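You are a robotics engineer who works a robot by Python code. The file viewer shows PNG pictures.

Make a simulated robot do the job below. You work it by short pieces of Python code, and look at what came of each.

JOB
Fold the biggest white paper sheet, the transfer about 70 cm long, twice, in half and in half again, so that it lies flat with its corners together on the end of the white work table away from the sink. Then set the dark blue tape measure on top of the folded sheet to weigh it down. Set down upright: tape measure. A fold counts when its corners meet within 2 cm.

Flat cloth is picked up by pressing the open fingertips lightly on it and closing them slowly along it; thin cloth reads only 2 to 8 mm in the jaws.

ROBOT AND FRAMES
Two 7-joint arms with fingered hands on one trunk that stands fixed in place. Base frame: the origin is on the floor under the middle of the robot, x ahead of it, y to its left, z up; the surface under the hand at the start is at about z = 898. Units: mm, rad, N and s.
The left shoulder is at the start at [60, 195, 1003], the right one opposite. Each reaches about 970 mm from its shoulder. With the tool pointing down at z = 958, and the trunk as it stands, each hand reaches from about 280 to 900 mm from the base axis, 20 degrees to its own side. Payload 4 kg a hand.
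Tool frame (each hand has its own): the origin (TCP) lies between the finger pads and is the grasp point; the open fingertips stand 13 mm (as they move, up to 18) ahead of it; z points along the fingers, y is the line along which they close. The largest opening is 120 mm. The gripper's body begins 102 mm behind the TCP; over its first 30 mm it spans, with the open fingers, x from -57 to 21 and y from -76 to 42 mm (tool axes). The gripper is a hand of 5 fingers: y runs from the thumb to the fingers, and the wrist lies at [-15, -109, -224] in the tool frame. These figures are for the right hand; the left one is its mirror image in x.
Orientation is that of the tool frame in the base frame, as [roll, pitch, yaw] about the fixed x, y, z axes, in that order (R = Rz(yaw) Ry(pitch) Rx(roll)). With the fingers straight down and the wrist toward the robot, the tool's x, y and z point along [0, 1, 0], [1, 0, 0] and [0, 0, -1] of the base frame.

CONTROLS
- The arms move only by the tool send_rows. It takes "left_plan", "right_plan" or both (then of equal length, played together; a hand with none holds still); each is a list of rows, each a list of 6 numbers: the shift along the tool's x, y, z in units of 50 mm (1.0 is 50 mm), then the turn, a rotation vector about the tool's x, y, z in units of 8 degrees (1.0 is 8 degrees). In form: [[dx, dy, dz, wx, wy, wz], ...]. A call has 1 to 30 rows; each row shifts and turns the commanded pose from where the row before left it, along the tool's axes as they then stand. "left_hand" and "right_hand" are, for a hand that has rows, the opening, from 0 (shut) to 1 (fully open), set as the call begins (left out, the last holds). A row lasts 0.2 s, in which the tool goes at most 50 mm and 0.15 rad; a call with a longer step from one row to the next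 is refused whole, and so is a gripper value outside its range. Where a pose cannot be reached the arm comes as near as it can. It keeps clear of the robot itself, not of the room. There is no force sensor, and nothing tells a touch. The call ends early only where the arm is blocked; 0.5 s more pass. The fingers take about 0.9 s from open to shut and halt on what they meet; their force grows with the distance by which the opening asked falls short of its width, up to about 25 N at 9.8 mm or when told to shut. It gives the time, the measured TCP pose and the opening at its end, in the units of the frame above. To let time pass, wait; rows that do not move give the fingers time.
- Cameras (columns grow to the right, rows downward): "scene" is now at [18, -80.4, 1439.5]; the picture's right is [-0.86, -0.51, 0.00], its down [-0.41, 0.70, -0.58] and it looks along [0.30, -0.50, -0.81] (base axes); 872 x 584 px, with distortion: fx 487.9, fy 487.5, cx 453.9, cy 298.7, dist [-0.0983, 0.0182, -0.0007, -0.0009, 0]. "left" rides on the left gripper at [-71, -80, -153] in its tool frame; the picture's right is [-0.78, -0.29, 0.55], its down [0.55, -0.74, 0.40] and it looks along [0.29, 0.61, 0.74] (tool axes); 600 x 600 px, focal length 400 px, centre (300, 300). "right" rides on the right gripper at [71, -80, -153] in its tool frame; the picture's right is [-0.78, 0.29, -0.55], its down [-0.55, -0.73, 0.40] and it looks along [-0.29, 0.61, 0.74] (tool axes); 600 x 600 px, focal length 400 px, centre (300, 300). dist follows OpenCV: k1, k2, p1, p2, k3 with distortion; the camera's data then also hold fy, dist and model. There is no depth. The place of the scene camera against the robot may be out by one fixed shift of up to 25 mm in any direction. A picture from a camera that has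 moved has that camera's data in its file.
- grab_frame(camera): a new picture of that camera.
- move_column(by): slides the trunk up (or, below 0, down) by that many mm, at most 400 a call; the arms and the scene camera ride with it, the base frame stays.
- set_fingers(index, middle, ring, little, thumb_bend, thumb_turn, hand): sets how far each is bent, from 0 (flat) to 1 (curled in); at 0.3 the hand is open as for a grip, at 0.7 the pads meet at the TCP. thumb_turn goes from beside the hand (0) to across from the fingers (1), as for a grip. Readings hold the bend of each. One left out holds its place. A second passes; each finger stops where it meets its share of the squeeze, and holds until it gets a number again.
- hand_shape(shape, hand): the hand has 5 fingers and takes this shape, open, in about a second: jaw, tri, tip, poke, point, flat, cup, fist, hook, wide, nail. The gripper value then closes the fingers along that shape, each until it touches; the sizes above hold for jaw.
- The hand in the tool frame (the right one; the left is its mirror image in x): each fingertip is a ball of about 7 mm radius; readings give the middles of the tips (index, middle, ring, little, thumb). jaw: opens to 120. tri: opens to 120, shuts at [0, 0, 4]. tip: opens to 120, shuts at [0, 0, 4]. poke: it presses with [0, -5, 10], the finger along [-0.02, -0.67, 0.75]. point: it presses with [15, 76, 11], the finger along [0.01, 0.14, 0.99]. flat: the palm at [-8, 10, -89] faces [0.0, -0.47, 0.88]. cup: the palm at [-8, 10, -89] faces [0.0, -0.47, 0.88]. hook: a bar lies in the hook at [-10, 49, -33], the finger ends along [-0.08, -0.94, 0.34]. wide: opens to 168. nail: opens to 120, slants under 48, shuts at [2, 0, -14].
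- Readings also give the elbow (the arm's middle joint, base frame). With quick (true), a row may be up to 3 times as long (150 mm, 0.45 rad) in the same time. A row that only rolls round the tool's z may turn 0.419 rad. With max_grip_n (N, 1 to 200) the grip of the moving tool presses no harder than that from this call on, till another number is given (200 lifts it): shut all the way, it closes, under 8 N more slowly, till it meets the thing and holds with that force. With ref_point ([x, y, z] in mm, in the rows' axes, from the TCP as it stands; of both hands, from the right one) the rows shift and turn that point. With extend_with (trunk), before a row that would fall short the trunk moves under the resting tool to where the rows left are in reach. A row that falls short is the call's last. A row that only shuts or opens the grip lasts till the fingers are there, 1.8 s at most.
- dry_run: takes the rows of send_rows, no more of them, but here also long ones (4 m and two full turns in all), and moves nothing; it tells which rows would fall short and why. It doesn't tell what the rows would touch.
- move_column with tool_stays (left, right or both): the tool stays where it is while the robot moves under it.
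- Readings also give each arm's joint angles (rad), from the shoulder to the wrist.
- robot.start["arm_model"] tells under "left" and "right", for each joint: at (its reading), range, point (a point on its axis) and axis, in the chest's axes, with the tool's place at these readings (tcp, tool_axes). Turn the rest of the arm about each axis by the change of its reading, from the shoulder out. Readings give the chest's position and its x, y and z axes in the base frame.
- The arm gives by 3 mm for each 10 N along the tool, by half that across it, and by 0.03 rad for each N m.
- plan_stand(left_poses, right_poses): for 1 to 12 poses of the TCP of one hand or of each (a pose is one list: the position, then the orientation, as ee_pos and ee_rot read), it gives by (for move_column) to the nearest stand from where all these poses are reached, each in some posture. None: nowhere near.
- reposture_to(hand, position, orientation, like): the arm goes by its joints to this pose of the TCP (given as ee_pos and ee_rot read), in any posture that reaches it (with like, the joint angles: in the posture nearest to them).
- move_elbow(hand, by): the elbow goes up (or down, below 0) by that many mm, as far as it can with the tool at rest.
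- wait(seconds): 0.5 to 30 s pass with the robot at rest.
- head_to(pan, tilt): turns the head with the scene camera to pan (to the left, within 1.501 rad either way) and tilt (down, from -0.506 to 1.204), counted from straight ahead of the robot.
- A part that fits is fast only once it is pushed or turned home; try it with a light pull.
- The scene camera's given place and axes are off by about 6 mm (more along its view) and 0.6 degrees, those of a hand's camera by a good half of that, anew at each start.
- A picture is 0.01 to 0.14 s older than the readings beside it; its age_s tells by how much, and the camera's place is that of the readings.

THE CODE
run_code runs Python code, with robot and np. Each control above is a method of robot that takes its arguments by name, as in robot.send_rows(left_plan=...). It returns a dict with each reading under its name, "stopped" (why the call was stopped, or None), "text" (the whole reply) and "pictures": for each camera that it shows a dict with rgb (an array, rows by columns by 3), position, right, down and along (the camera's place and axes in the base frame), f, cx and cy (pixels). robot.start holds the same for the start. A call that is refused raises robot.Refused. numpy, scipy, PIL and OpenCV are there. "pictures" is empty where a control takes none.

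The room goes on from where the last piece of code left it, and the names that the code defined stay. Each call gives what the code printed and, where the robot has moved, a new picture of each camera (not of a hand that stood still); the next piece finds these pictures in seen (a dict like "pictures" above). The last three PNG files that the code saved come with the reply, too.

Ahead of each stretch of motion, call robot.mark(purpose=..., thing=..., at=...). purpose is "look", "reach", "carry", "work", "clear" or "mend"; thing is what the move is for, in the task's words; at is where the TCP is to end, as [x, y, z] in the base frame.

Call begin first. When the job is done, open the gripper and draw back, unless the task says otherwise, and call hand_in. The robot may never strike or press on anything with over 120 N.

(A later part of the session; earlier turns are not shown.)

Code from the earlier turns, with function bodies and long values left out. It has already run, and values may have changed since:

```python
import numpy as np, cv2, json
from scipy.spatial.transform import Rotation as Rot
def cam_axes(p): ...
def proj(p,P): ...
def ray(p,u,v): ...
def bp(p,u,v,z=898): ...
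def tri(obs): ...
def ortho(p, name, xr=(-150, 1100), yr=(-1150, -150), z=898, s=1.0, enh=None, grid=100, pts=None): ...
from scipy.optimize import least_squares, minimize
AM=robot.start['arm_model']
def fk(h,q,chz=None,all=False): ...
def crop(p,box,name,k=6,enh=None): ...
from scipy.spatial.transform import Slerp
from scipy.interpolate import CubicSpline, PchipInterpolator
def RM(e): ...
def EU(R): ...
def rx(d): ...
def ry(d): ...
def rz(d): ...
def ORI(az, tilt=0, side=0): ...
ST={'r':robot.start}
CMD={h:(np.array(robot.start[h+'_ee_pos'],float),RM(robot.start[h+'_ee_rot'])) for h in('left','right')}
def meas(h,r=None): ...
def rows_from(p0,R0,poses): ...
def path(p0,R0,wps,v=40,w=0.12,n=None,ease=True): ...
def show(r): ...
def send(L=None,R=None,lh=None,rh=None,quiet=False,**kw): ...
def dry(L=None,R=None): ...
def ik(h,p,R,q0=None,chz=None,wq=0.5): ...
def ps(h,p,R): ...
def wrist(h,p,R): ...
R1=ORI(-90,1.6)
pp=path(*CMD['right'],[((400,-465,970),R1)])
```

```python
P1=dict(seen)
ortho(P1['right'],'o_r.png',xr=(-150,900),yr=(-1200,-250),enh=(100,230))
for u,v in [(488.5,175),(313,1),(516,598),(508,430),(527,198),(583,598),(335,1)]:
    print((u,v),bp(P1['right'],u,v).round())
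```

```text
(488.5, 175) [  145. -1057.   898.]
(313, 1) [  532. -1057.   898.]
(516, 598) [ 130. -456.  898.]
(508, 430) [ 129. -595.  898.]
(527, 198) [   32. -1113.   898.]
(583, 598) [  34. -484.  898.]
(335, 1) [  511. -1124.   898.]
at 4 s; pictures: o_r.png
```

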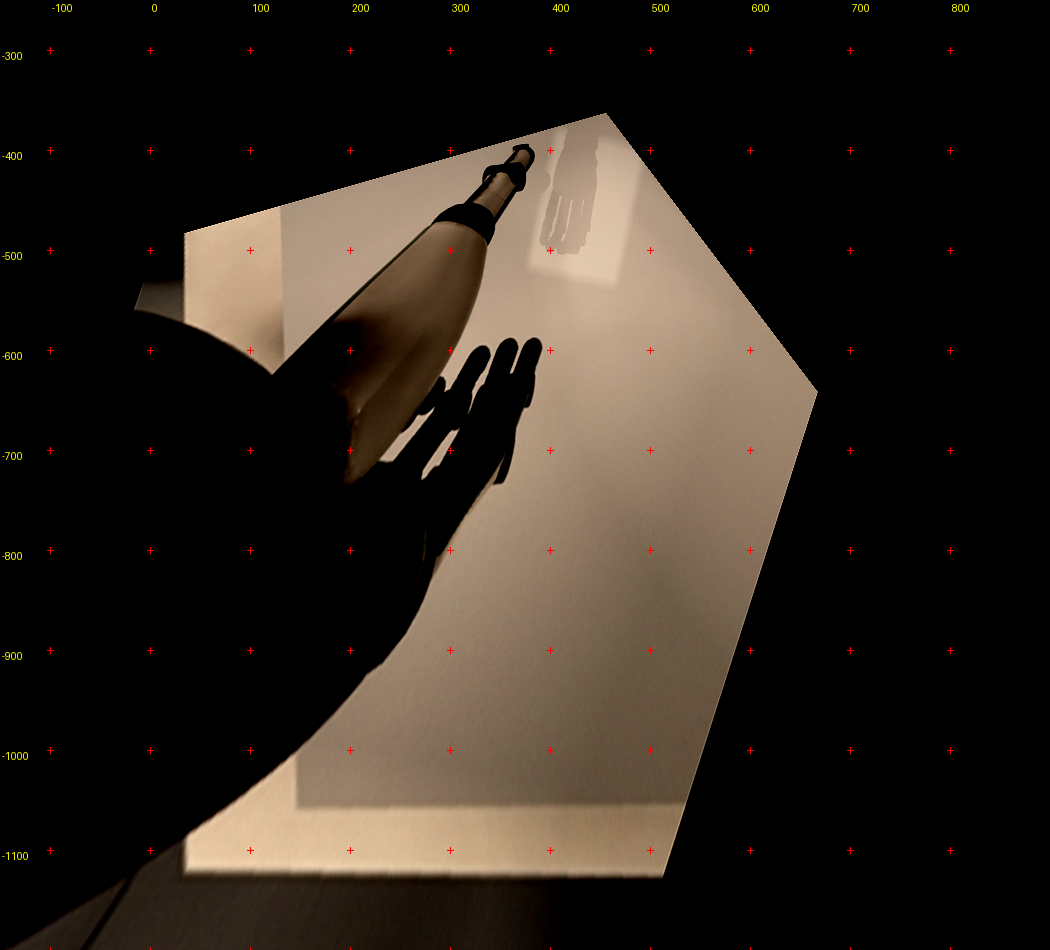

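```python
def tips(h,r=None):
    r=r or ST['r']; p,R=meas(h,r); return p+np.array(r[h+'_fingertips'])@R.T
robot.mark(purpose='reach',thing='big white paper sheet',at=[411,-465,908])
r=send(R=path(*CMD['right'],[((411,-465,915),R1)],v=25))
print(tips('right').round(1), r['right_bend'])
for z in(912,910,908):
    r=send(R=[((411,-465,z),R1)],quiet=True)
    p,R=meas('right'); print(z,p.round(1),(p-CMD['right'][0]).round(1),np.round(r['right_ee_rot'],3),tips('right')[:,2].round(1),r['right_bend'],r['right_width'])
    if p[2]-z>1.5: break
```

```text
left [ 603.   -38.8 1061.1] [-3.140e+00 -1.000e-03  1.569e+00] w 119.6 err [ 0.  -0.4 -0.6] 0.2 q [-1.4   0.8  -1.1   1.52  0.13  0.75  0.42] elb [ 137.   34. 1310.]
right [ 412.4 -464.9  914.5] [3.112e+00 1.000e-03 4.000e-03] w 119.8 err [ 1.4  0.1 -0.5] 0.3 q [ 1.   -0.04  0.76  2.37 -1.28  1.01  2.19] elb [  92. -313. 1335.]
clock 5.4 chest [0.8, -0.7, 1003.8] stopped None
[[ 418.1 -531.8  911.1]
 [ 402.1 -531.9  912.3]
 [ 384.4 -533.3  916.3]
 [ 369.  -533.5  934.2]
 [ 412.8 -397.4  910.8]] [0.3, 0.3, 0.3, 0.3, 0.3, 0.97]
912 [ 413.4 -465.8  911.6] [ 2.4 -0.8 -0.4] [3.114e+00 1.000e-03 4.000e-03] [908.  909.3 913.3 931.1 908. ] [0.3, 0.3, 0.3, 0.3, 0.3, 0.97] 119.8
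910 [ 413.7 -464.5  911. ] [2.7 0.5 1. ] [3.114e+00 1.000e-03 4.000e-03] [907.4 908.7 912.7 930.5 907.4] [0.3, 0.3, 0.3, 0.3, 0.3, 0.97] 119.8
908 [ 412.9 -465.1  909. ] [ 1.9 -0.1  1. ] [3.114e+00 1.000e-03 4.000e-03] [905.4 906.7 910.7 928.5 906. ] [0.3, 0.3, 0.3, 0.3, 0.3, 0.97] 119.8
at 7 s; pictures: scene, right
```

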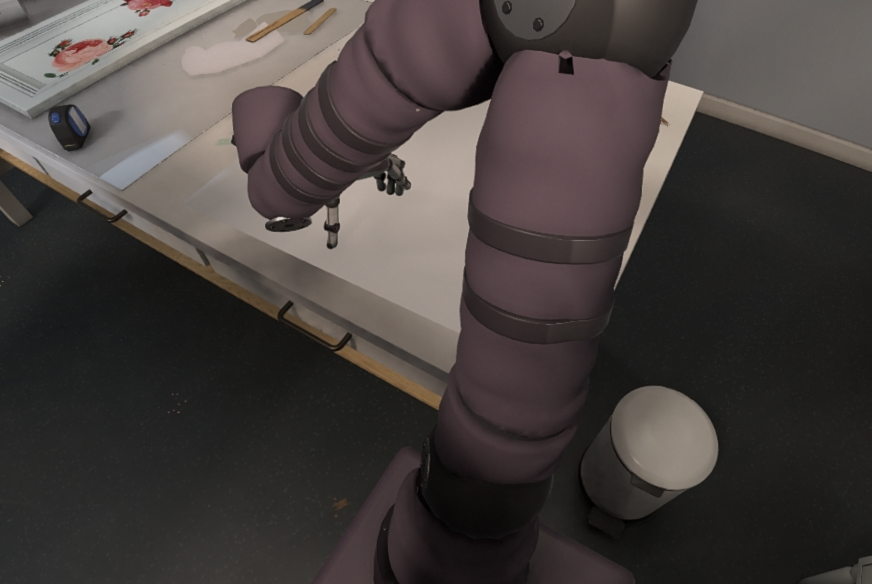

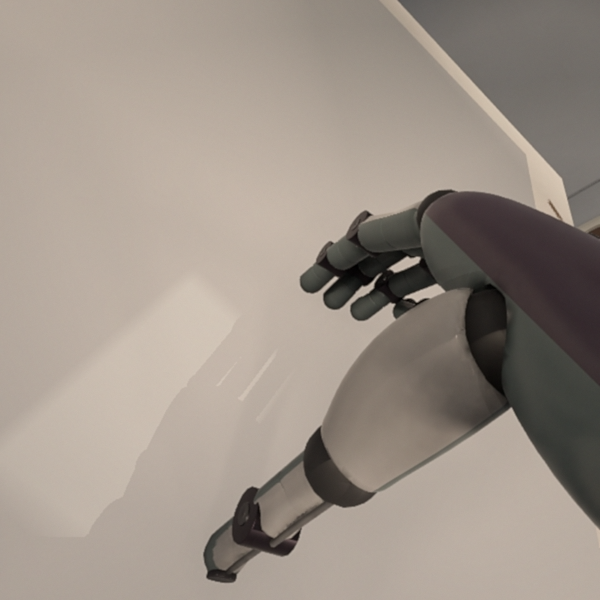

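```python
P2=dict(seen)
crop(P2['right'],(510,140,600,260),'c1.png',8)
crop(P2['scene'],(620,70,720,170),'c2.png',8)
print(bp(P2['right'],551,203).round(),bp(P2['right'],562,219).round())
for z in(906,):
    r=send(R=[((411,-465,z),R1)],quiet=True)
    p,R=meas('right'); print(z,p.round(1),(p-CMD['right'][0]).round(1),np.round(r['right_ee_rot'],3),tips('right')[:,2].round(1),r['right_bend'],r['right_width'],r['right_fingertips'])
```

```text
[  98. -973.  898.] [  74. -957.  898.]
906 [ 413.1 -465.4  908.8] [ 2.1 -0.4  2.8] [3.115e+00 1.000e-03 5.000e-03] [905.2 906.4 910.4 928.3 905.8] [0.3, 0.3, 0.3, 0.3, 0.3, 0.97] 119.7 [[5.4, 66.8, 5.4], [-10.6, 66.9, 4.2], [-28.3, 68.3, 0.2], [-43.7, 69.0, -17.6], [-0.3, -66.7, 1.2]]
at 7 s; pictures: scene, c1.png, c2.png
```

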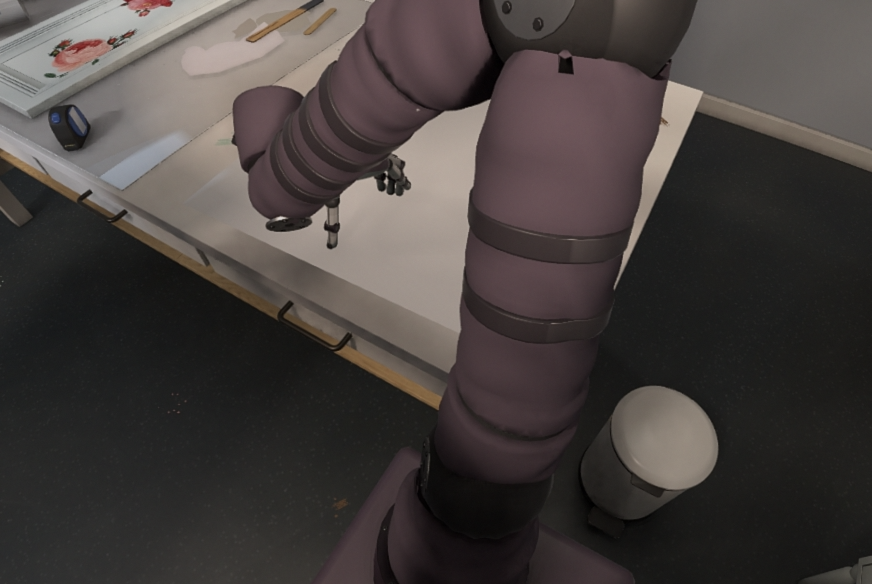

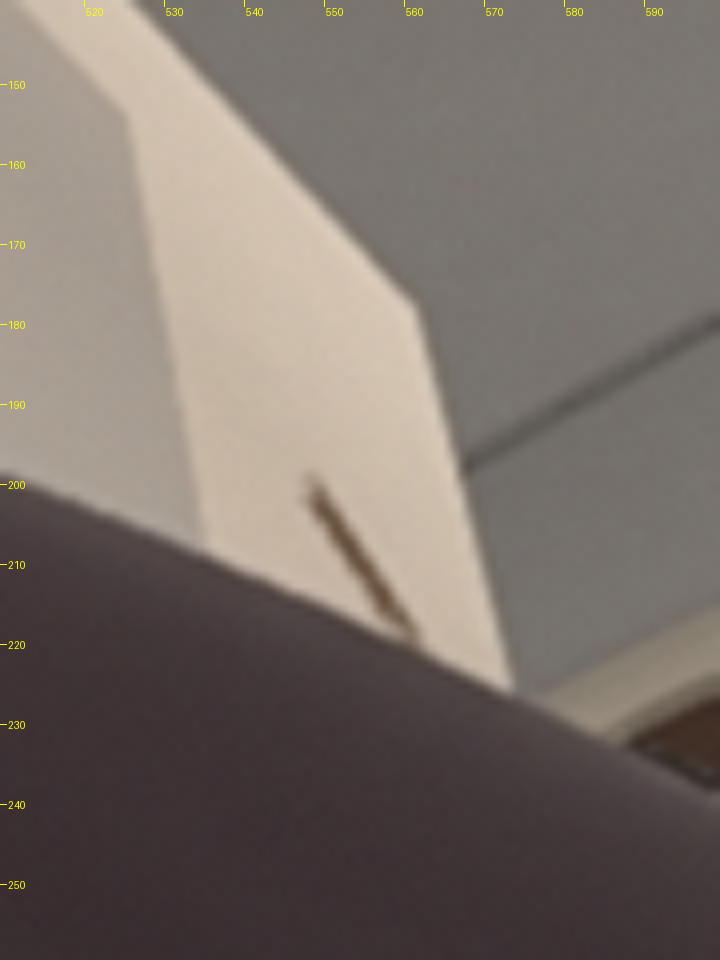

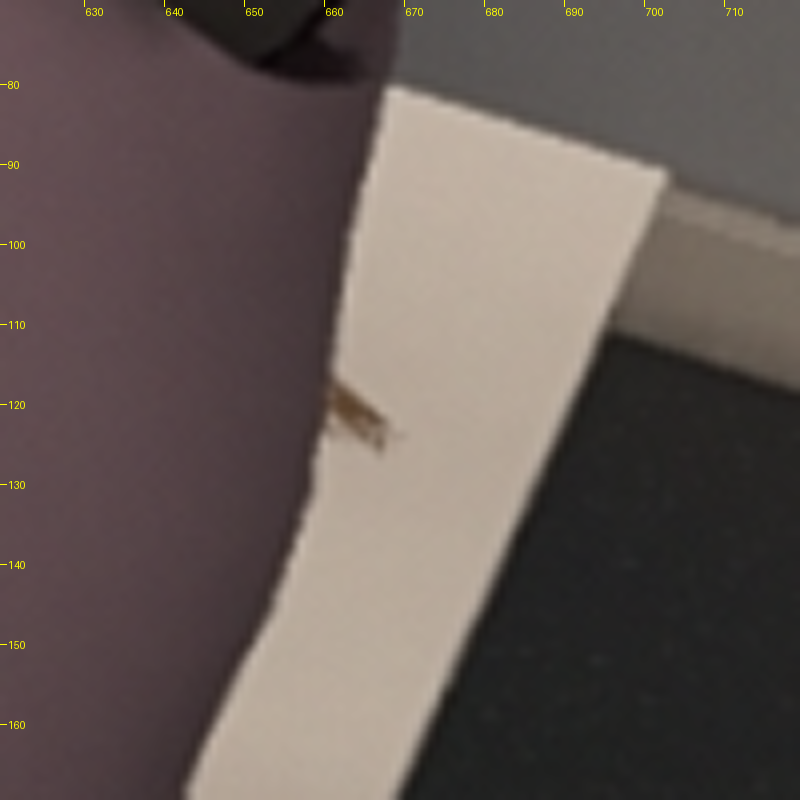

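```python
robot.mark(purpose='work',thing='big white paper sheet',at=[411,-385,907])
r=send(R=path(*CMD['right'],[((411,-455,907),R1),((411,-385,907),R1)],v=12))
P3={c:robot.grab_frame(camera=c)['pictures'][c] for c in('scene','right')}
ortho(P3['scene'],'o_s.png',xr=(-50,900),yr=(-1200,-150),enh=(90,220))
print(bp(P3['right'],525,155).round())
```

```text
left [ 603.1  -39.  1061. ] [-3.140e+00 -1.000e-03  1.569e+00] w 119.6 err [ 0.1 -0.6 -0.7] 0.2 q [-1.4   0.8  -1.1   1.52  0.13  0.75  0.42] elb [ 136.   34. 1308.]
right [ 412.4 -384.5  909.4] [3.115e+00 1.000e-03 5.000e-03] w 112.5 err [1.4 0.5 2.4] 0.3 q [ 0.87 -0.02  0.85  2.45 -1.2   1.14  2.35] elb [  96. -316. 1334.]
clock 9.4 chest [0.6, -0.5, 1003.9] stopped None
[ 156. -960.  898.]
at 10 s; pictures: scene, right, o_s.png
```

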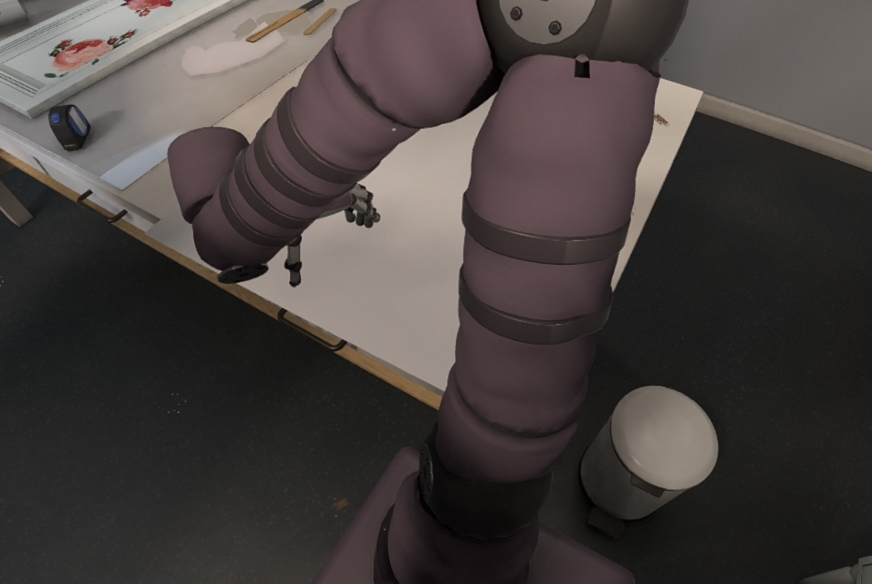

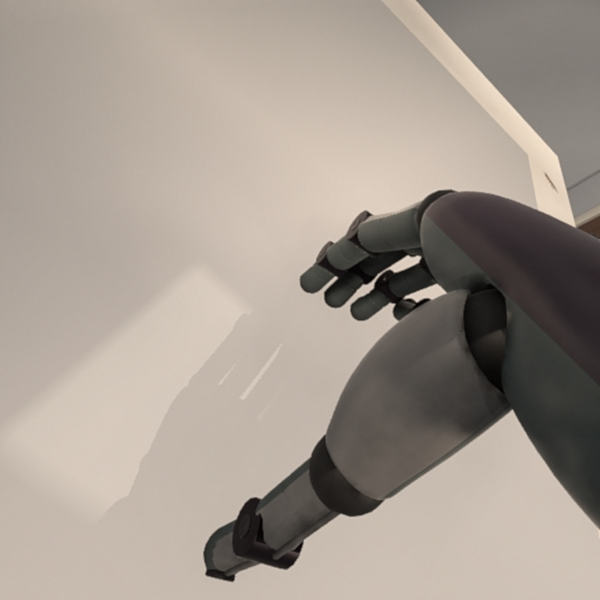

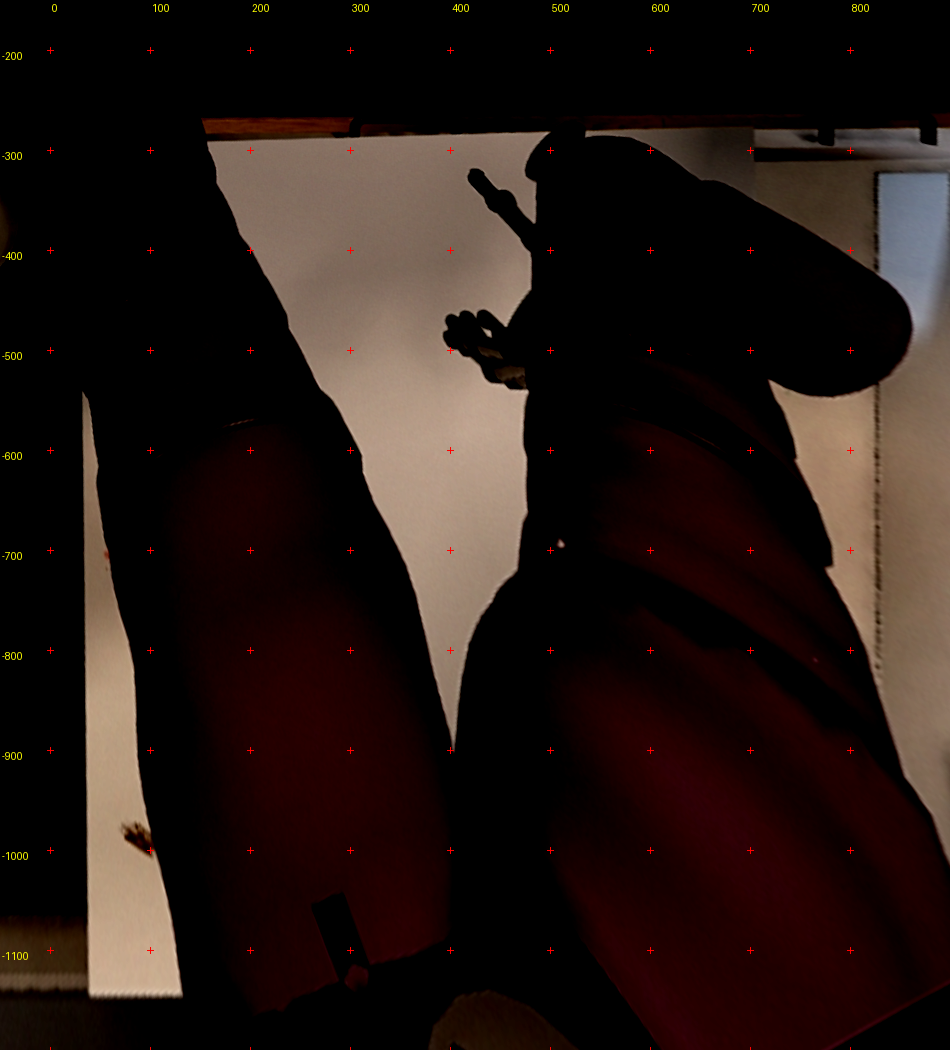

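```python
def column(by,**kw):
    z0=ST['r']['chest position'][2]
    r=robot.move_column(by=by,**kw); ST['r']=r
    dz=r['chest position'][2]-z0
    for h in CMD:
        if kw.get('tool_stays') in (h,'both'): continue
        CMD[h]=(CMD[h][0]+[0,0,dz],CMD[h][1])
    show(r); return r
robot.mark(purpose='reach',thing='far edge of the big white paper sheet',at=[422,-890,935])
r=column(110)
R2=ORI(-88.6,1.6)
pp=path(*CMD['right'],[((420,-760,1000),R2),((422,-885,945),R2)],v=45)
print(dry(R=pp+[((422,-900,907),R2)]))
```

```text
left [ 602.7  -39.4 1172.2] [-3.140e+00 -1.000e-03  1.569e+00] w 119.6 err [-0.3 -1.   2.4] 0.2 q [-1.4   0.8  -1.1   1.52  0.13  0.75  0.42] elb [ 136.   35. 1421.]
right [ 413.4 -384.1 1016.8] [3.114e+00 1.000e-03 5.000e-03] w 113.1 err [2.4 0.9 1.7] 0.3 q [ 0.88 -0.01  0.87  2.46 -1.2   1.14  2.36] elb [  94. -312. 1446.]
clock 11.9 chest [1.2, -2.0, 1112.0] stopped None
every row is in reach
right fingertips at the last pose, as now bent (base frame): [[432.0, -966.0, 906.0], [415.0, -967.0, 906.0], [398.0, -968.0, 911.0], [383.0, -968.0, 929.0], [422.0, -832.0, 906.0]]
at 12 s; pictures: scene, right, left
```

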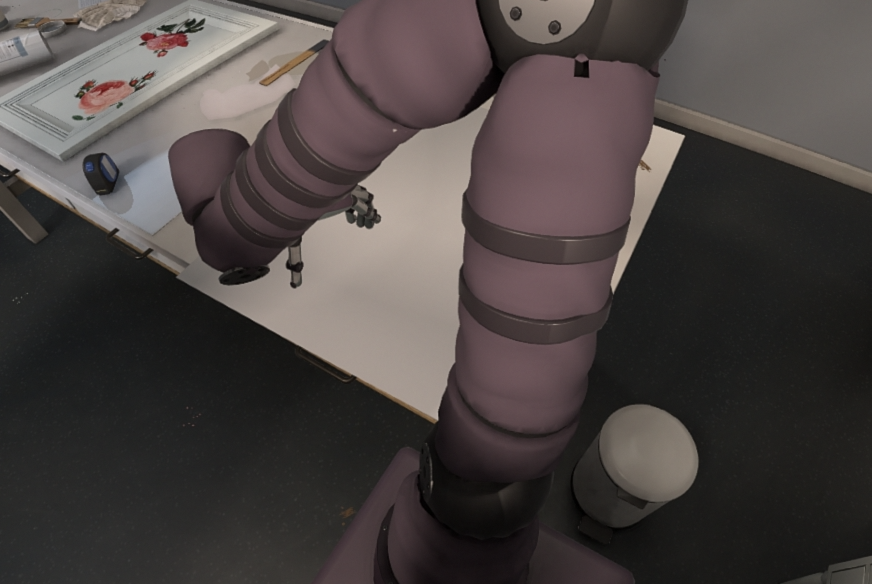

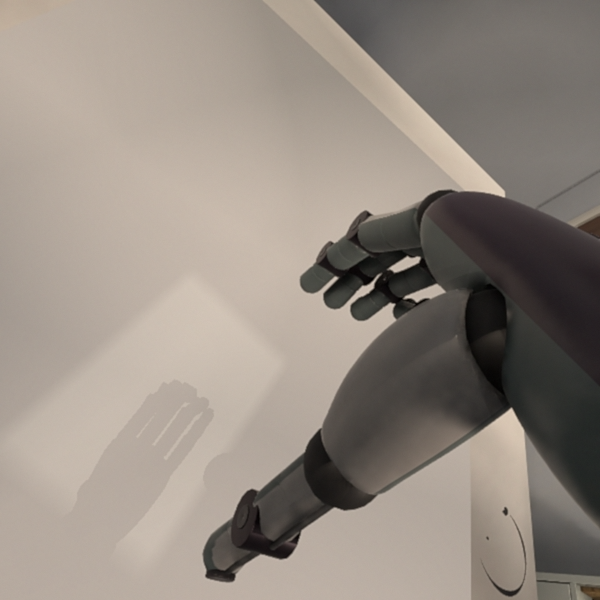

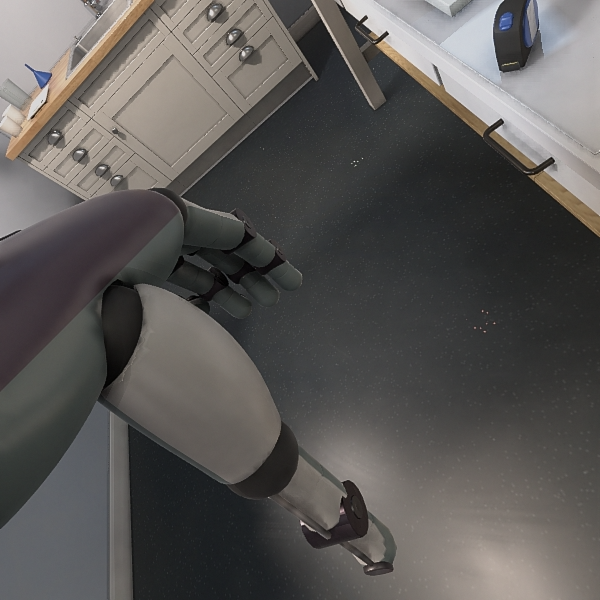

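```python
P4=dict(seen)
r=send(R=pp,rh=0.85)
P5={c:robot.grab_frame(camera=c)['pictures'][c] for c in('scene','right')}
ortho(P5['right'],'o_r.png',xr=(200,700),yr=(-1150,-750),enh=(100,230),s=2,pts=tips('right'))
ortho(P5['scene'],'o_s.png',xr=(-50,900),yr=(-1200,-150),enh=(90,220))
print(r['right_fingertips'])
```

```text
left [ 602.7  -37.9 1172.4] [-3.140e+00 -1.000e-03  1.569e+00] w 119.6 err [-0.3  0.5  2.6] 0.2 q [-1.4   0.8  -1.1   1.53  0.13  0.75  0.42] elb [ 137.   36. 1420.]
right [ 422.1 -882.8  946.7] [ 3.119e+00 -2.000e-03  2.800e-02] w 101.1 err [0.1 2.2 1.7] 0.4 q [ 1.24  0.74  0.55  1.15 -1.39  0.82  1.34] elb [ 164. -502. 1259.]
clock 17.3 chest [1.8, -2.3, 1114.1] stopped None
[[6.4, 58.2, 5.3], [-10.8, 58.7, 5.4], [-27.3, 58.7, -0.3], [-42.7, 62.0, -14.6], [-1.1, -59.2, 3.2]]
at 17 s; pictures: scene, right, o_r.png, o_s.png
```

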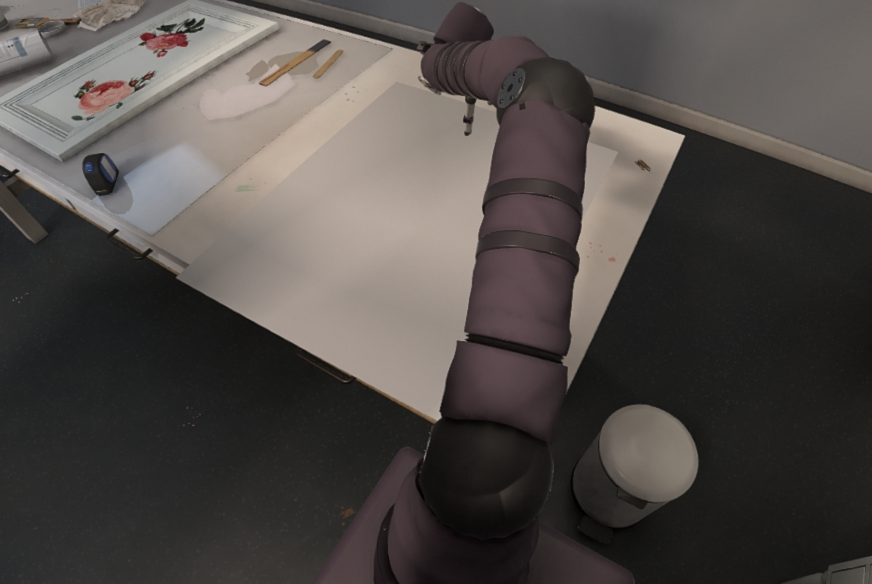

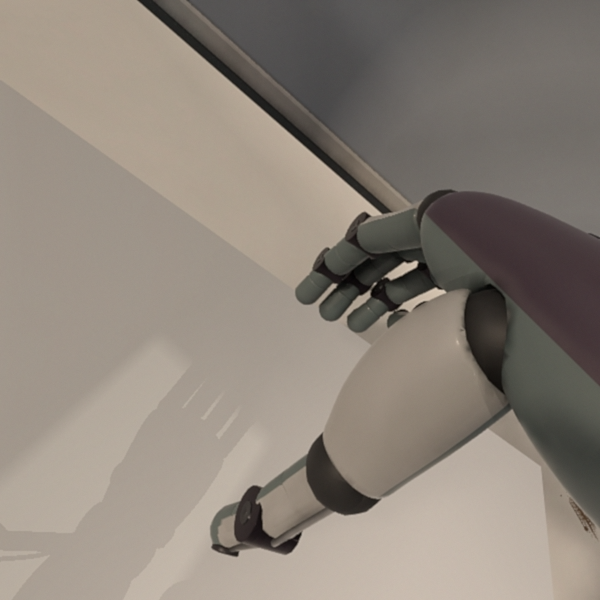

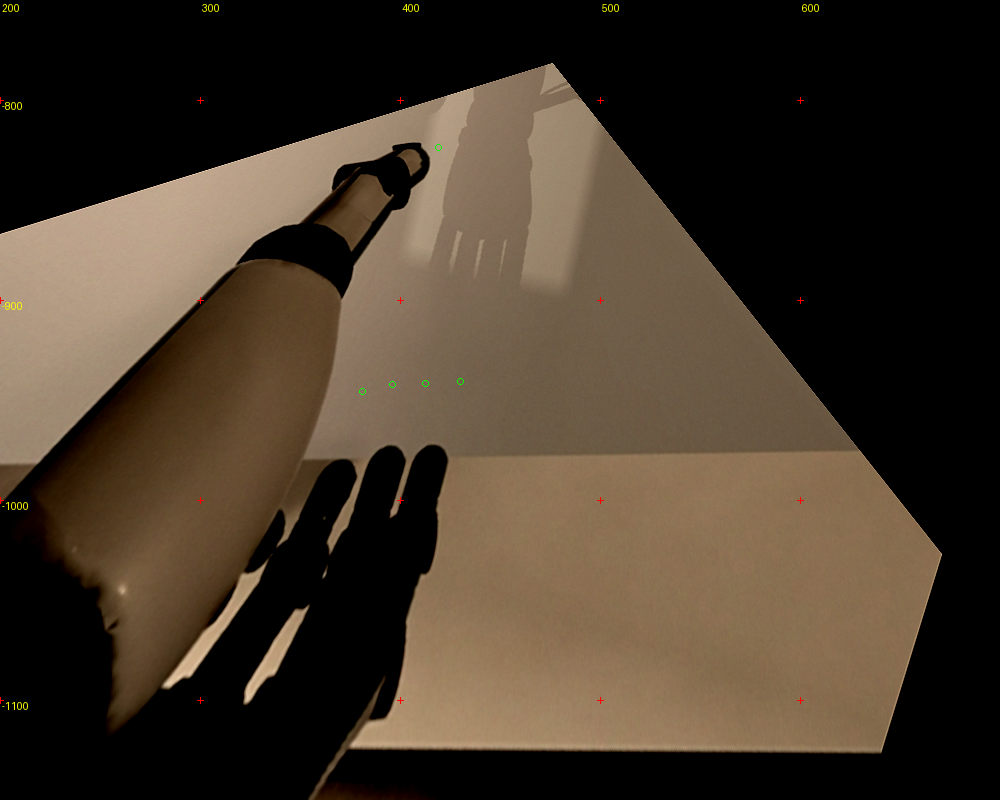

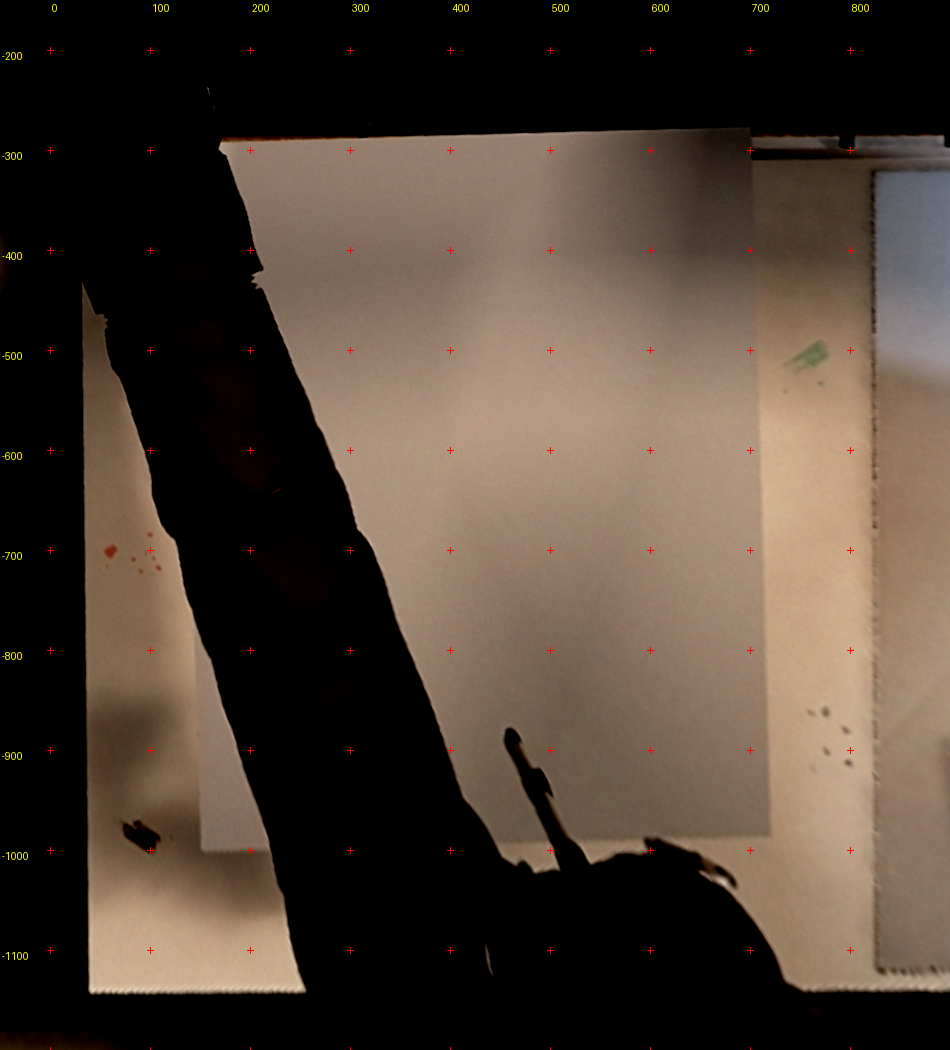

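```python
def rep(h,r=None):
    r=r or ST['r']; p,R=meas(h,r)
    print(h,p.round(1),'err',(p-CMD[h][0]).round(1),'w',r[h+'_width'],'tipz',tips(h,r)[:,2].round(1),'tool',np.array(r[h+'_fingertips'])[[0,1,4]].tolist())
R2=ORI(-88.6,1.1)
robot.mark(purpose='reach',thing='far edge of the big white paper sheet',at=[424,-904,908])
r=send(R=path(*CMD['right'],[((424,-905,918),R2)],v=18)+[((424,-905,912),R2),((424,-905,907),R2)],quiet=True); rep('right')
robot.mark(purpose='work',thing='far edge of the big white paper sheet',at=[423,-855,908])
r=send(R=[((424,-895,907.5),R2)],rh=0.68,quiet=True); rep('right')
r=send(R=[((424,-885,908),R2)],rh=0.51,quiet=True); rep('right')
```

```text
right [ 427.4 -903.9  910.5] err [3.4 1.1 3.5] w 101.1 tipz [906.5 906.3 912.  926.3 906. ] tool [[6.4, 58.2, 5.3], [-10.8, 58.7, 5.4], [-1.1, -59.2, 3.2]]
right [ 427.9 -893.5  912.5] err [3.9 1.5 5. ] w 82.8 tipz [909.4 908.6 913.7 928.2 907.7] tool [[5.4, 46.6, 4.0], [-10.9, 48.4, 4.8], [-0.3, -48.0, 3.9]]
right [ 427.1 -883.3  910.4] err [3.1 1.7 2.4] w 64.1 tipz [905.8 906.6 911.5 925.5 905.6] tool [[6.6, 38.1, 5.3], [-11.6, 37.7, 4.5], [-0.3, -40.1, 4.1]]
at 20 s; pictures: scene, right
```

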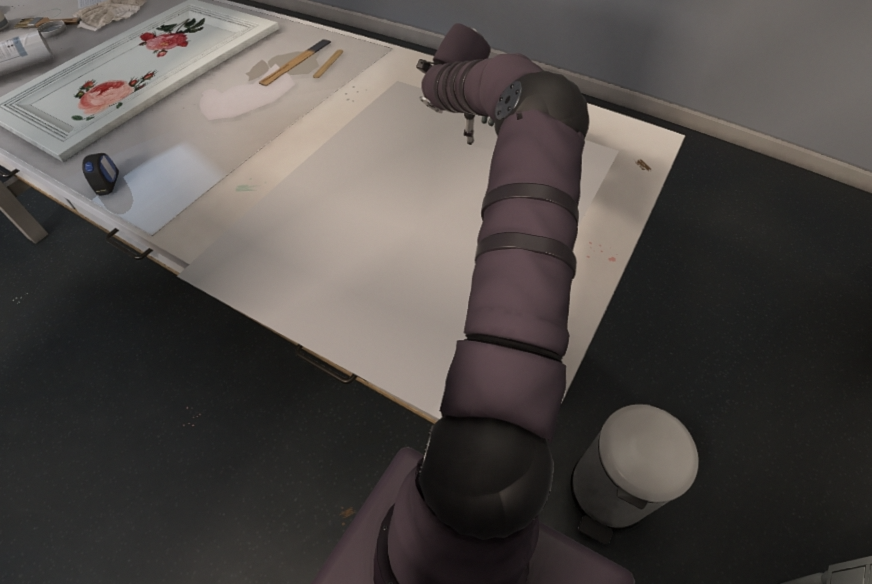

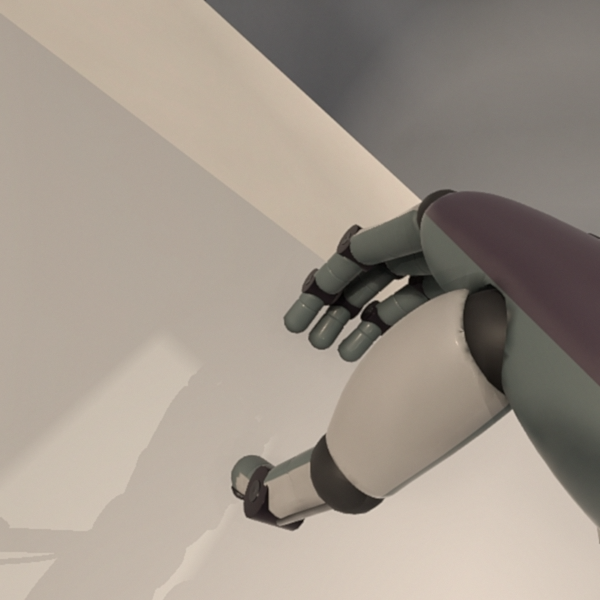

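```python
P6=dict(seen)
ortho(P6['right'],'o_r.png',xr=(200,700),yr=(-1150,-750),enh=(120,220),s=2,pts=tips('right'))
ortho(P6['scene'],'o_s.png',xr=(-50,900),yr=(-1200,-150),enh=(90,220))
crop(P6['right'],(150,200,450,600),'c1.png',3,enh=(130,200))
```

```text
at 20 s; pictures: o_r.png, o_s.png, c1.png
```

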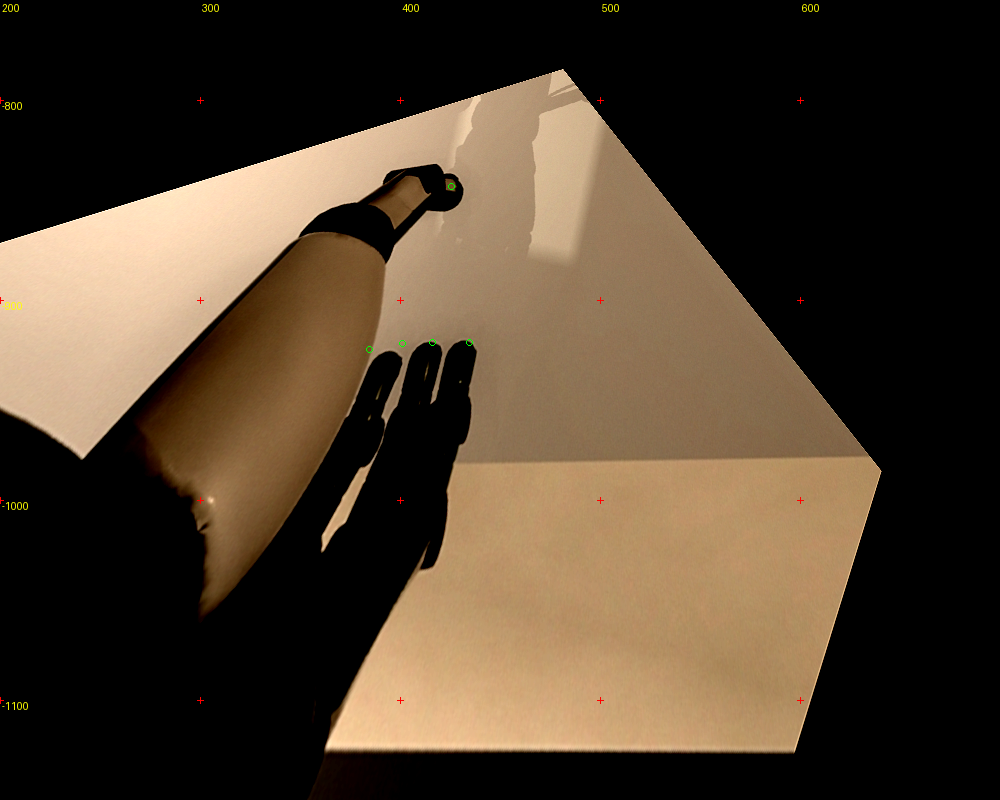

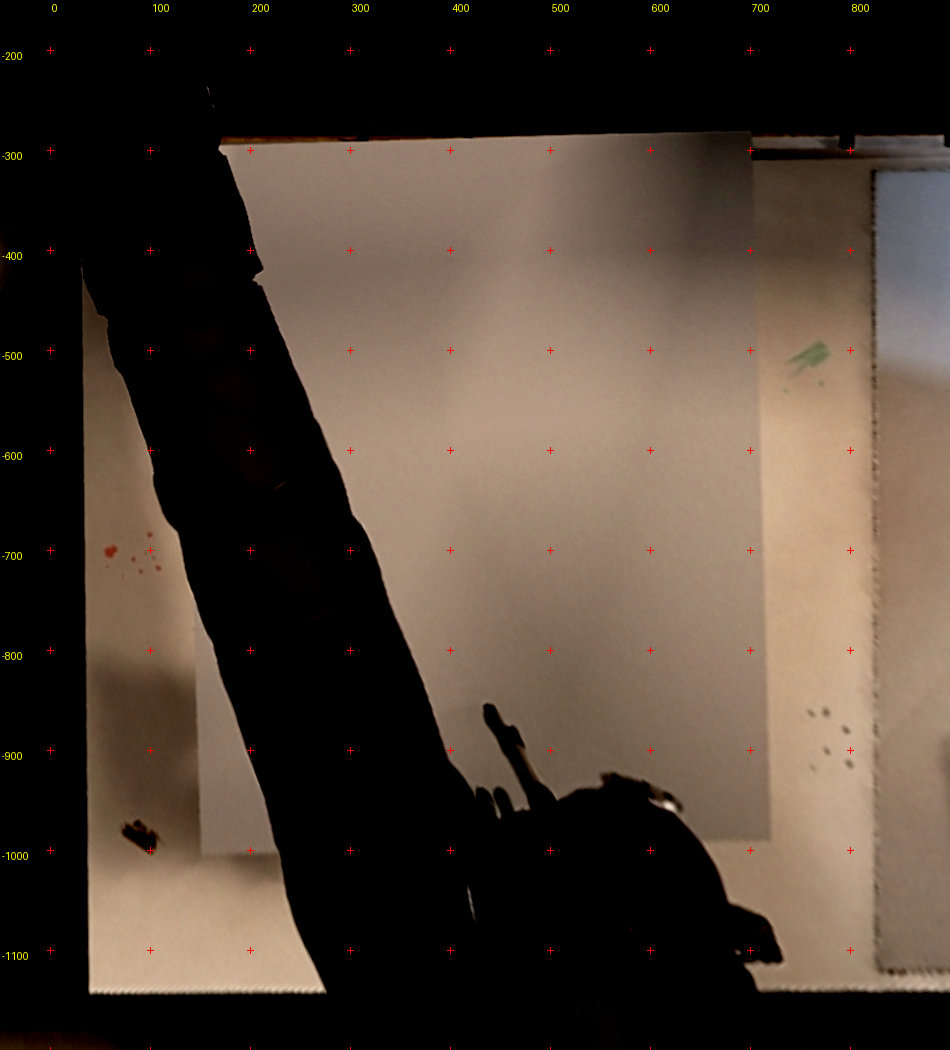

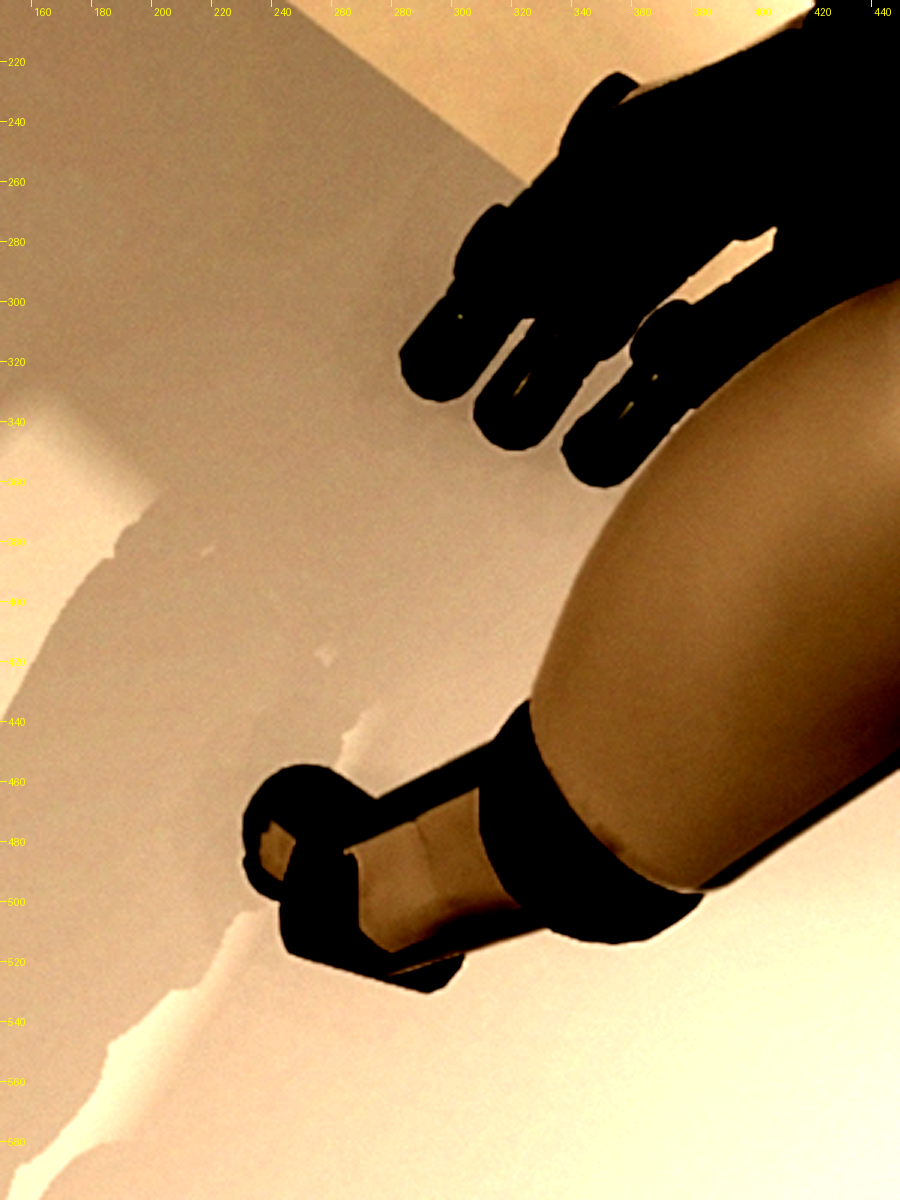

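```python
r=ST['r']; print(r['text'])
print(EU(CMD['right'][1]))
pc=P6['right']
for t in tips('right'): print(proj(pc,t).round(1))
crop(P6['right'],(200,260,400,540),'c1.png',4)
```

```text
clock: 20.2
left_ee_pos: [602.7, -38.0, 1172.4]
left_ee_rot: [-3.14, -0.001, 1.569]
left_width: 119.6
left_shape: jaw
left_bend: [0.3, 0.3, 0.3, 0.3, 0.3, 0.97]
left_fingertips: [[-6.5, 67.2, 5.4], [11.4, 66.9, 5.4], [27.9, 68.0, -0.4], [43.2, 69.1, -17.9], [-0.5, -66.3, 1.6]]
left_joint angles: [-1.403, 0.799, -1.103, 1.525, 0.127, 0.752, 0.422]
left_elbow: [137.1, 36.3, 1421.0]
right_ee_pos: [427.1, -883.3, 910.4]
right_ee_rot: [3.123, -0.003, 0.025]
right_width: 64.1
right_shape: jaw
right_bend: [0.49, 0.49, 0.5, 0.5, 0.48, 1.0]
right_fingertips: [[6.6, 38.1, 5.3], [-11.6, 37.7, 4.5], [-26.7, 38.0, -0.5], [-43.1, 40.7, -14.5], [-0.3, -40.1, 4.1]]
right_joint angles: [1.241, 0.792, 0.539, 1.145, -1.442, 0.792, 1.389]
right_elbow: [168.3, -508.3, 1238.8]
right joints allow a turn about the tool's z of: [0.524, -1.222]
trunk travel left (down, up): [-535.0, 55.0]
chest position: [1.0, -3.3, 1113.8]
chest axes: [[1.0, 0.0, -0.0013], [0.0, 1.0, 0.002], [0.0013, -0.002, 1.0]]
head pan, tilt: [-1.037, 0.946]
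[3.12239403e+00 2.22044605e-16 2.44346095e-02]
[293.1 320.7]
[320.8 339.2]
[348.2 350.6]
[390.  354.5]
[249.4 478. ]
at 20 s; pictures: c1.png
```

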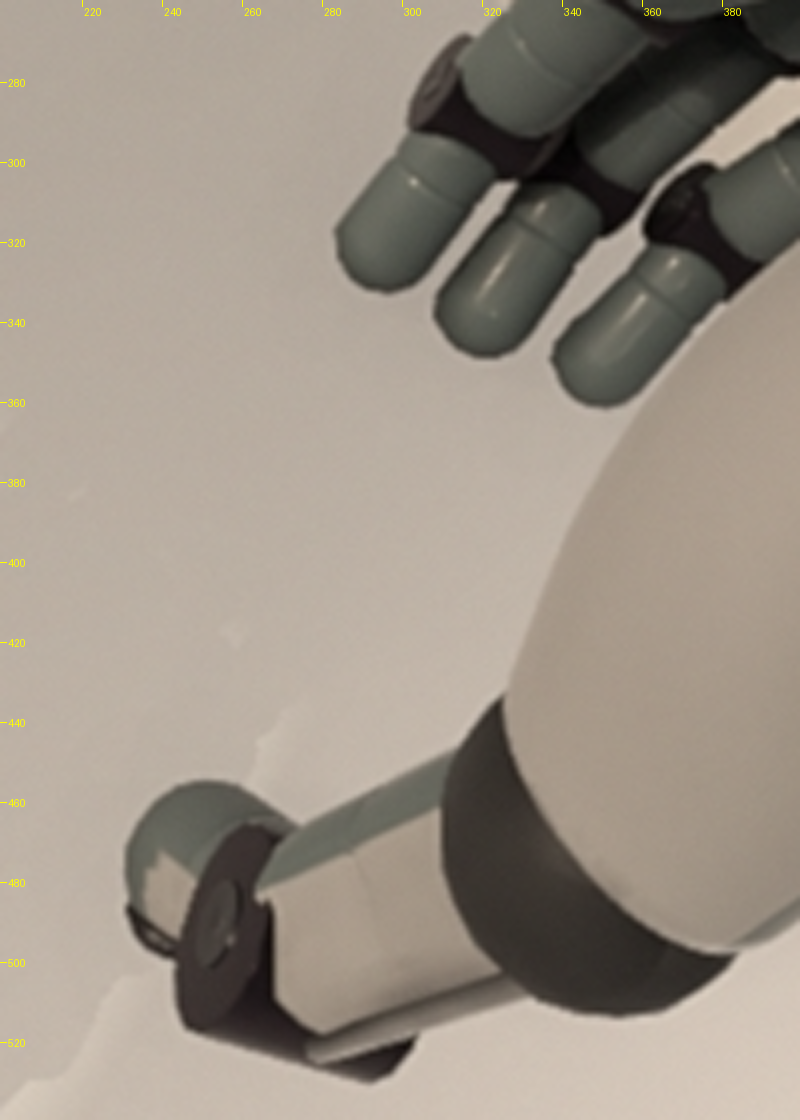

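```python
def look(*cams):
    return {c:robot.grab_frame(camera=c)['pictures'][c] for c in (cams or ('scene','right'))}
robot.mark(purpose='mend',thing='far edge of the big white paper sheet',at=[423,-899,906])
Ra=ORI(-88.6,0.3)
r=send(R=[((423,-886,916),Ra)],quiet=True)
r=send(R=[((422,-898,916),Ra),((422,-900,915),Ra),((422,-900,910),Ra),((422,-900,906),Ra)],rh=1.0,quiet=True); rep('right'); print(r['right_ee_rot'],EU(Ra))
robot.mark(purpose='work',thing='far edge of the big white paper sheet',at=[422,-845,907])
Ra=ORI(-88.6,-0.2)
r=send(R=[((422,-892,906),Ra)],rh=0.86,quiet=True); rep('right'); print(r['right_ee_rot'],EU(Ra))
P7=look()
ortho(P7['right'],'o_r.png',xr=(200,700),yr=(-1150,-750),enh=(120,220),s=2,pts=tips('right'))
```

```text
right [ 425.1 -899.4  909.9] err [3.1 0.6 3.9] w 111.4 tipz [905.5 906.1 910.5 928.3 909. ] tool [[5.1, 66.7, 4.7], [-11.2, 66.6, 4.0], [0.0, -66.7, 0.6]]
[3.137, -0.005, 0.025] [3.13635667 0.         0.02443461]
right [ 424.  -892.6  910.5] err [ 2.  -0.6  4.5] w 104.5 tipz [905.4 907.9 911.7 925.7 904.5] tool [[5.5, 57.9, 5.3], [-11.0, 61.0, 2.7], [0.0, -54.3, 5.9]]
[3.139, -0.003, 0.024] [-3.138102    0.          0.02443461]
at 24 s; pictures: scene, right, o_r.png
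```

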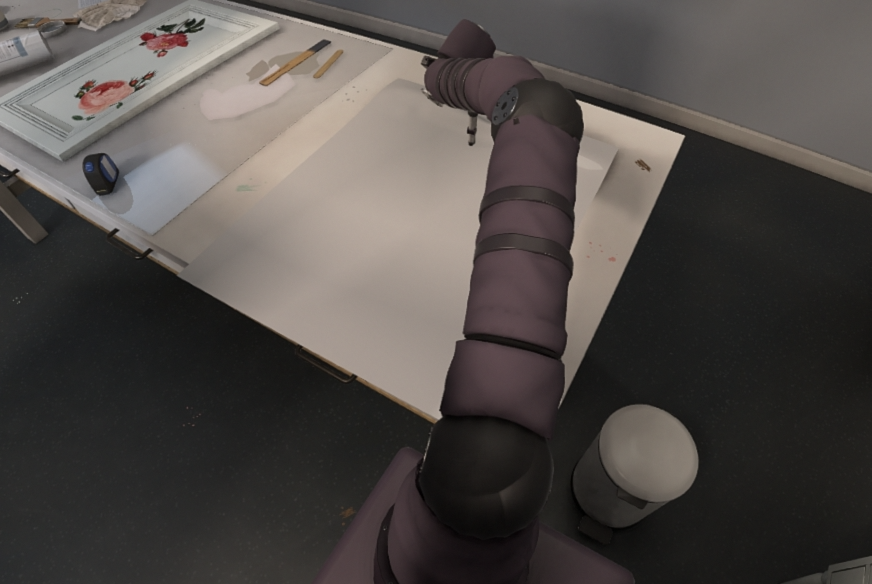

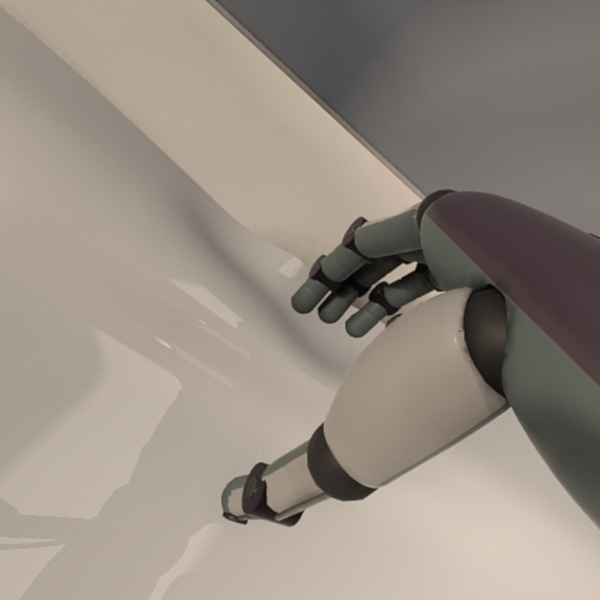

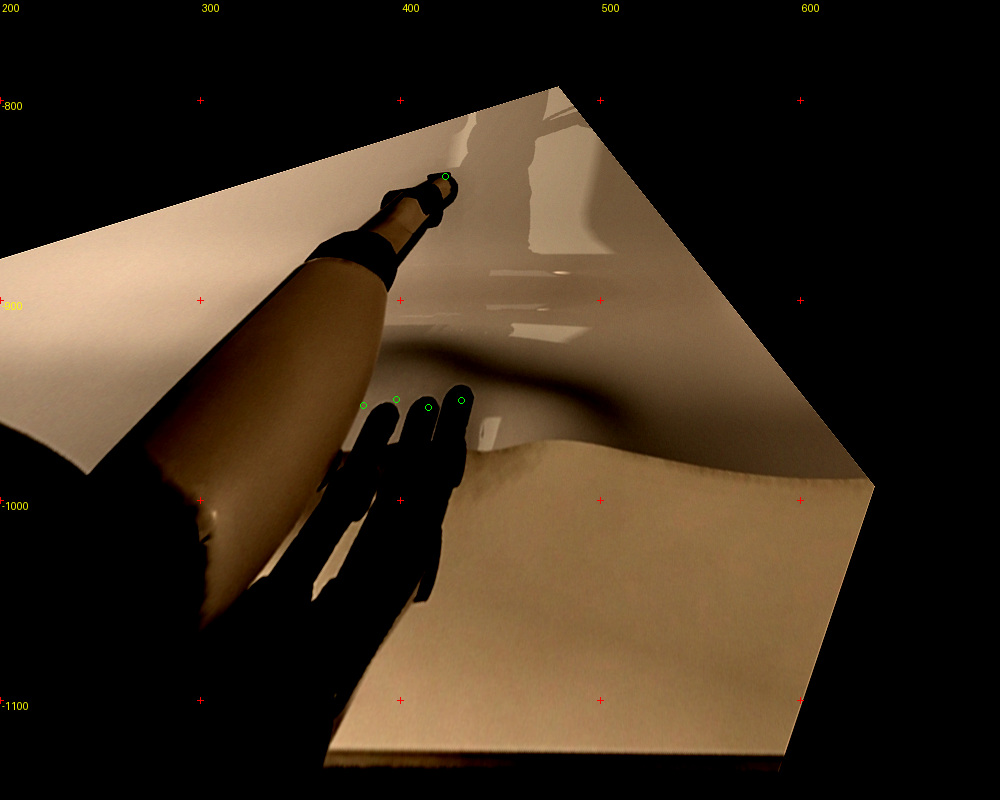

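```python
for y,g in[(-883,0.70),(-873,0.52),(-863,0.35)]:
    r=send(R=[((422,y,907),Ra)],rh=g,quiet=True); rep('right'); print(r['right_ee_rot'])
P8=look()
crop(P8['scene'],(340,10,660,230),'c1.png',4,enh=(90,220))
```

```text
right [ 423.8 -883.   910.7] err [1.8 0.  3.7] w 82.8 tipz [907.  906.  910.6 926.  906.4] tool [[6.1, 45.8, 3.8], [-10.8, 53.0, 4.8], [0.5, -45.9, 4.2]]
[3.14, 0.0, 0.026]
right [ 423.6 -871.8  911.4] err [1.6 1.2 4.4] w 64.9 tipz [907.4 907.  911.4 926.2 907.4] tool [[5.9, 38.1, 3.9], [-11.1, 37.9, 4.3], [-0.5, -38.0, 4.1]]
[-3.14, -0.001, 0.029]
right [ 424.  -864.2  909.7] err [ 2.  -1.2  2.7] w 36.5 tipz [905.6 905.2 909.1 924.6 907.3] tool [[5.9, 23.1, 4.0], [-10.5, 25.8, 4.4], [-0.1, -22.1, 2.5]]
[-3.138, -0.001, 0.027]
at 28 s; pictures: scene, right, c1.png
```

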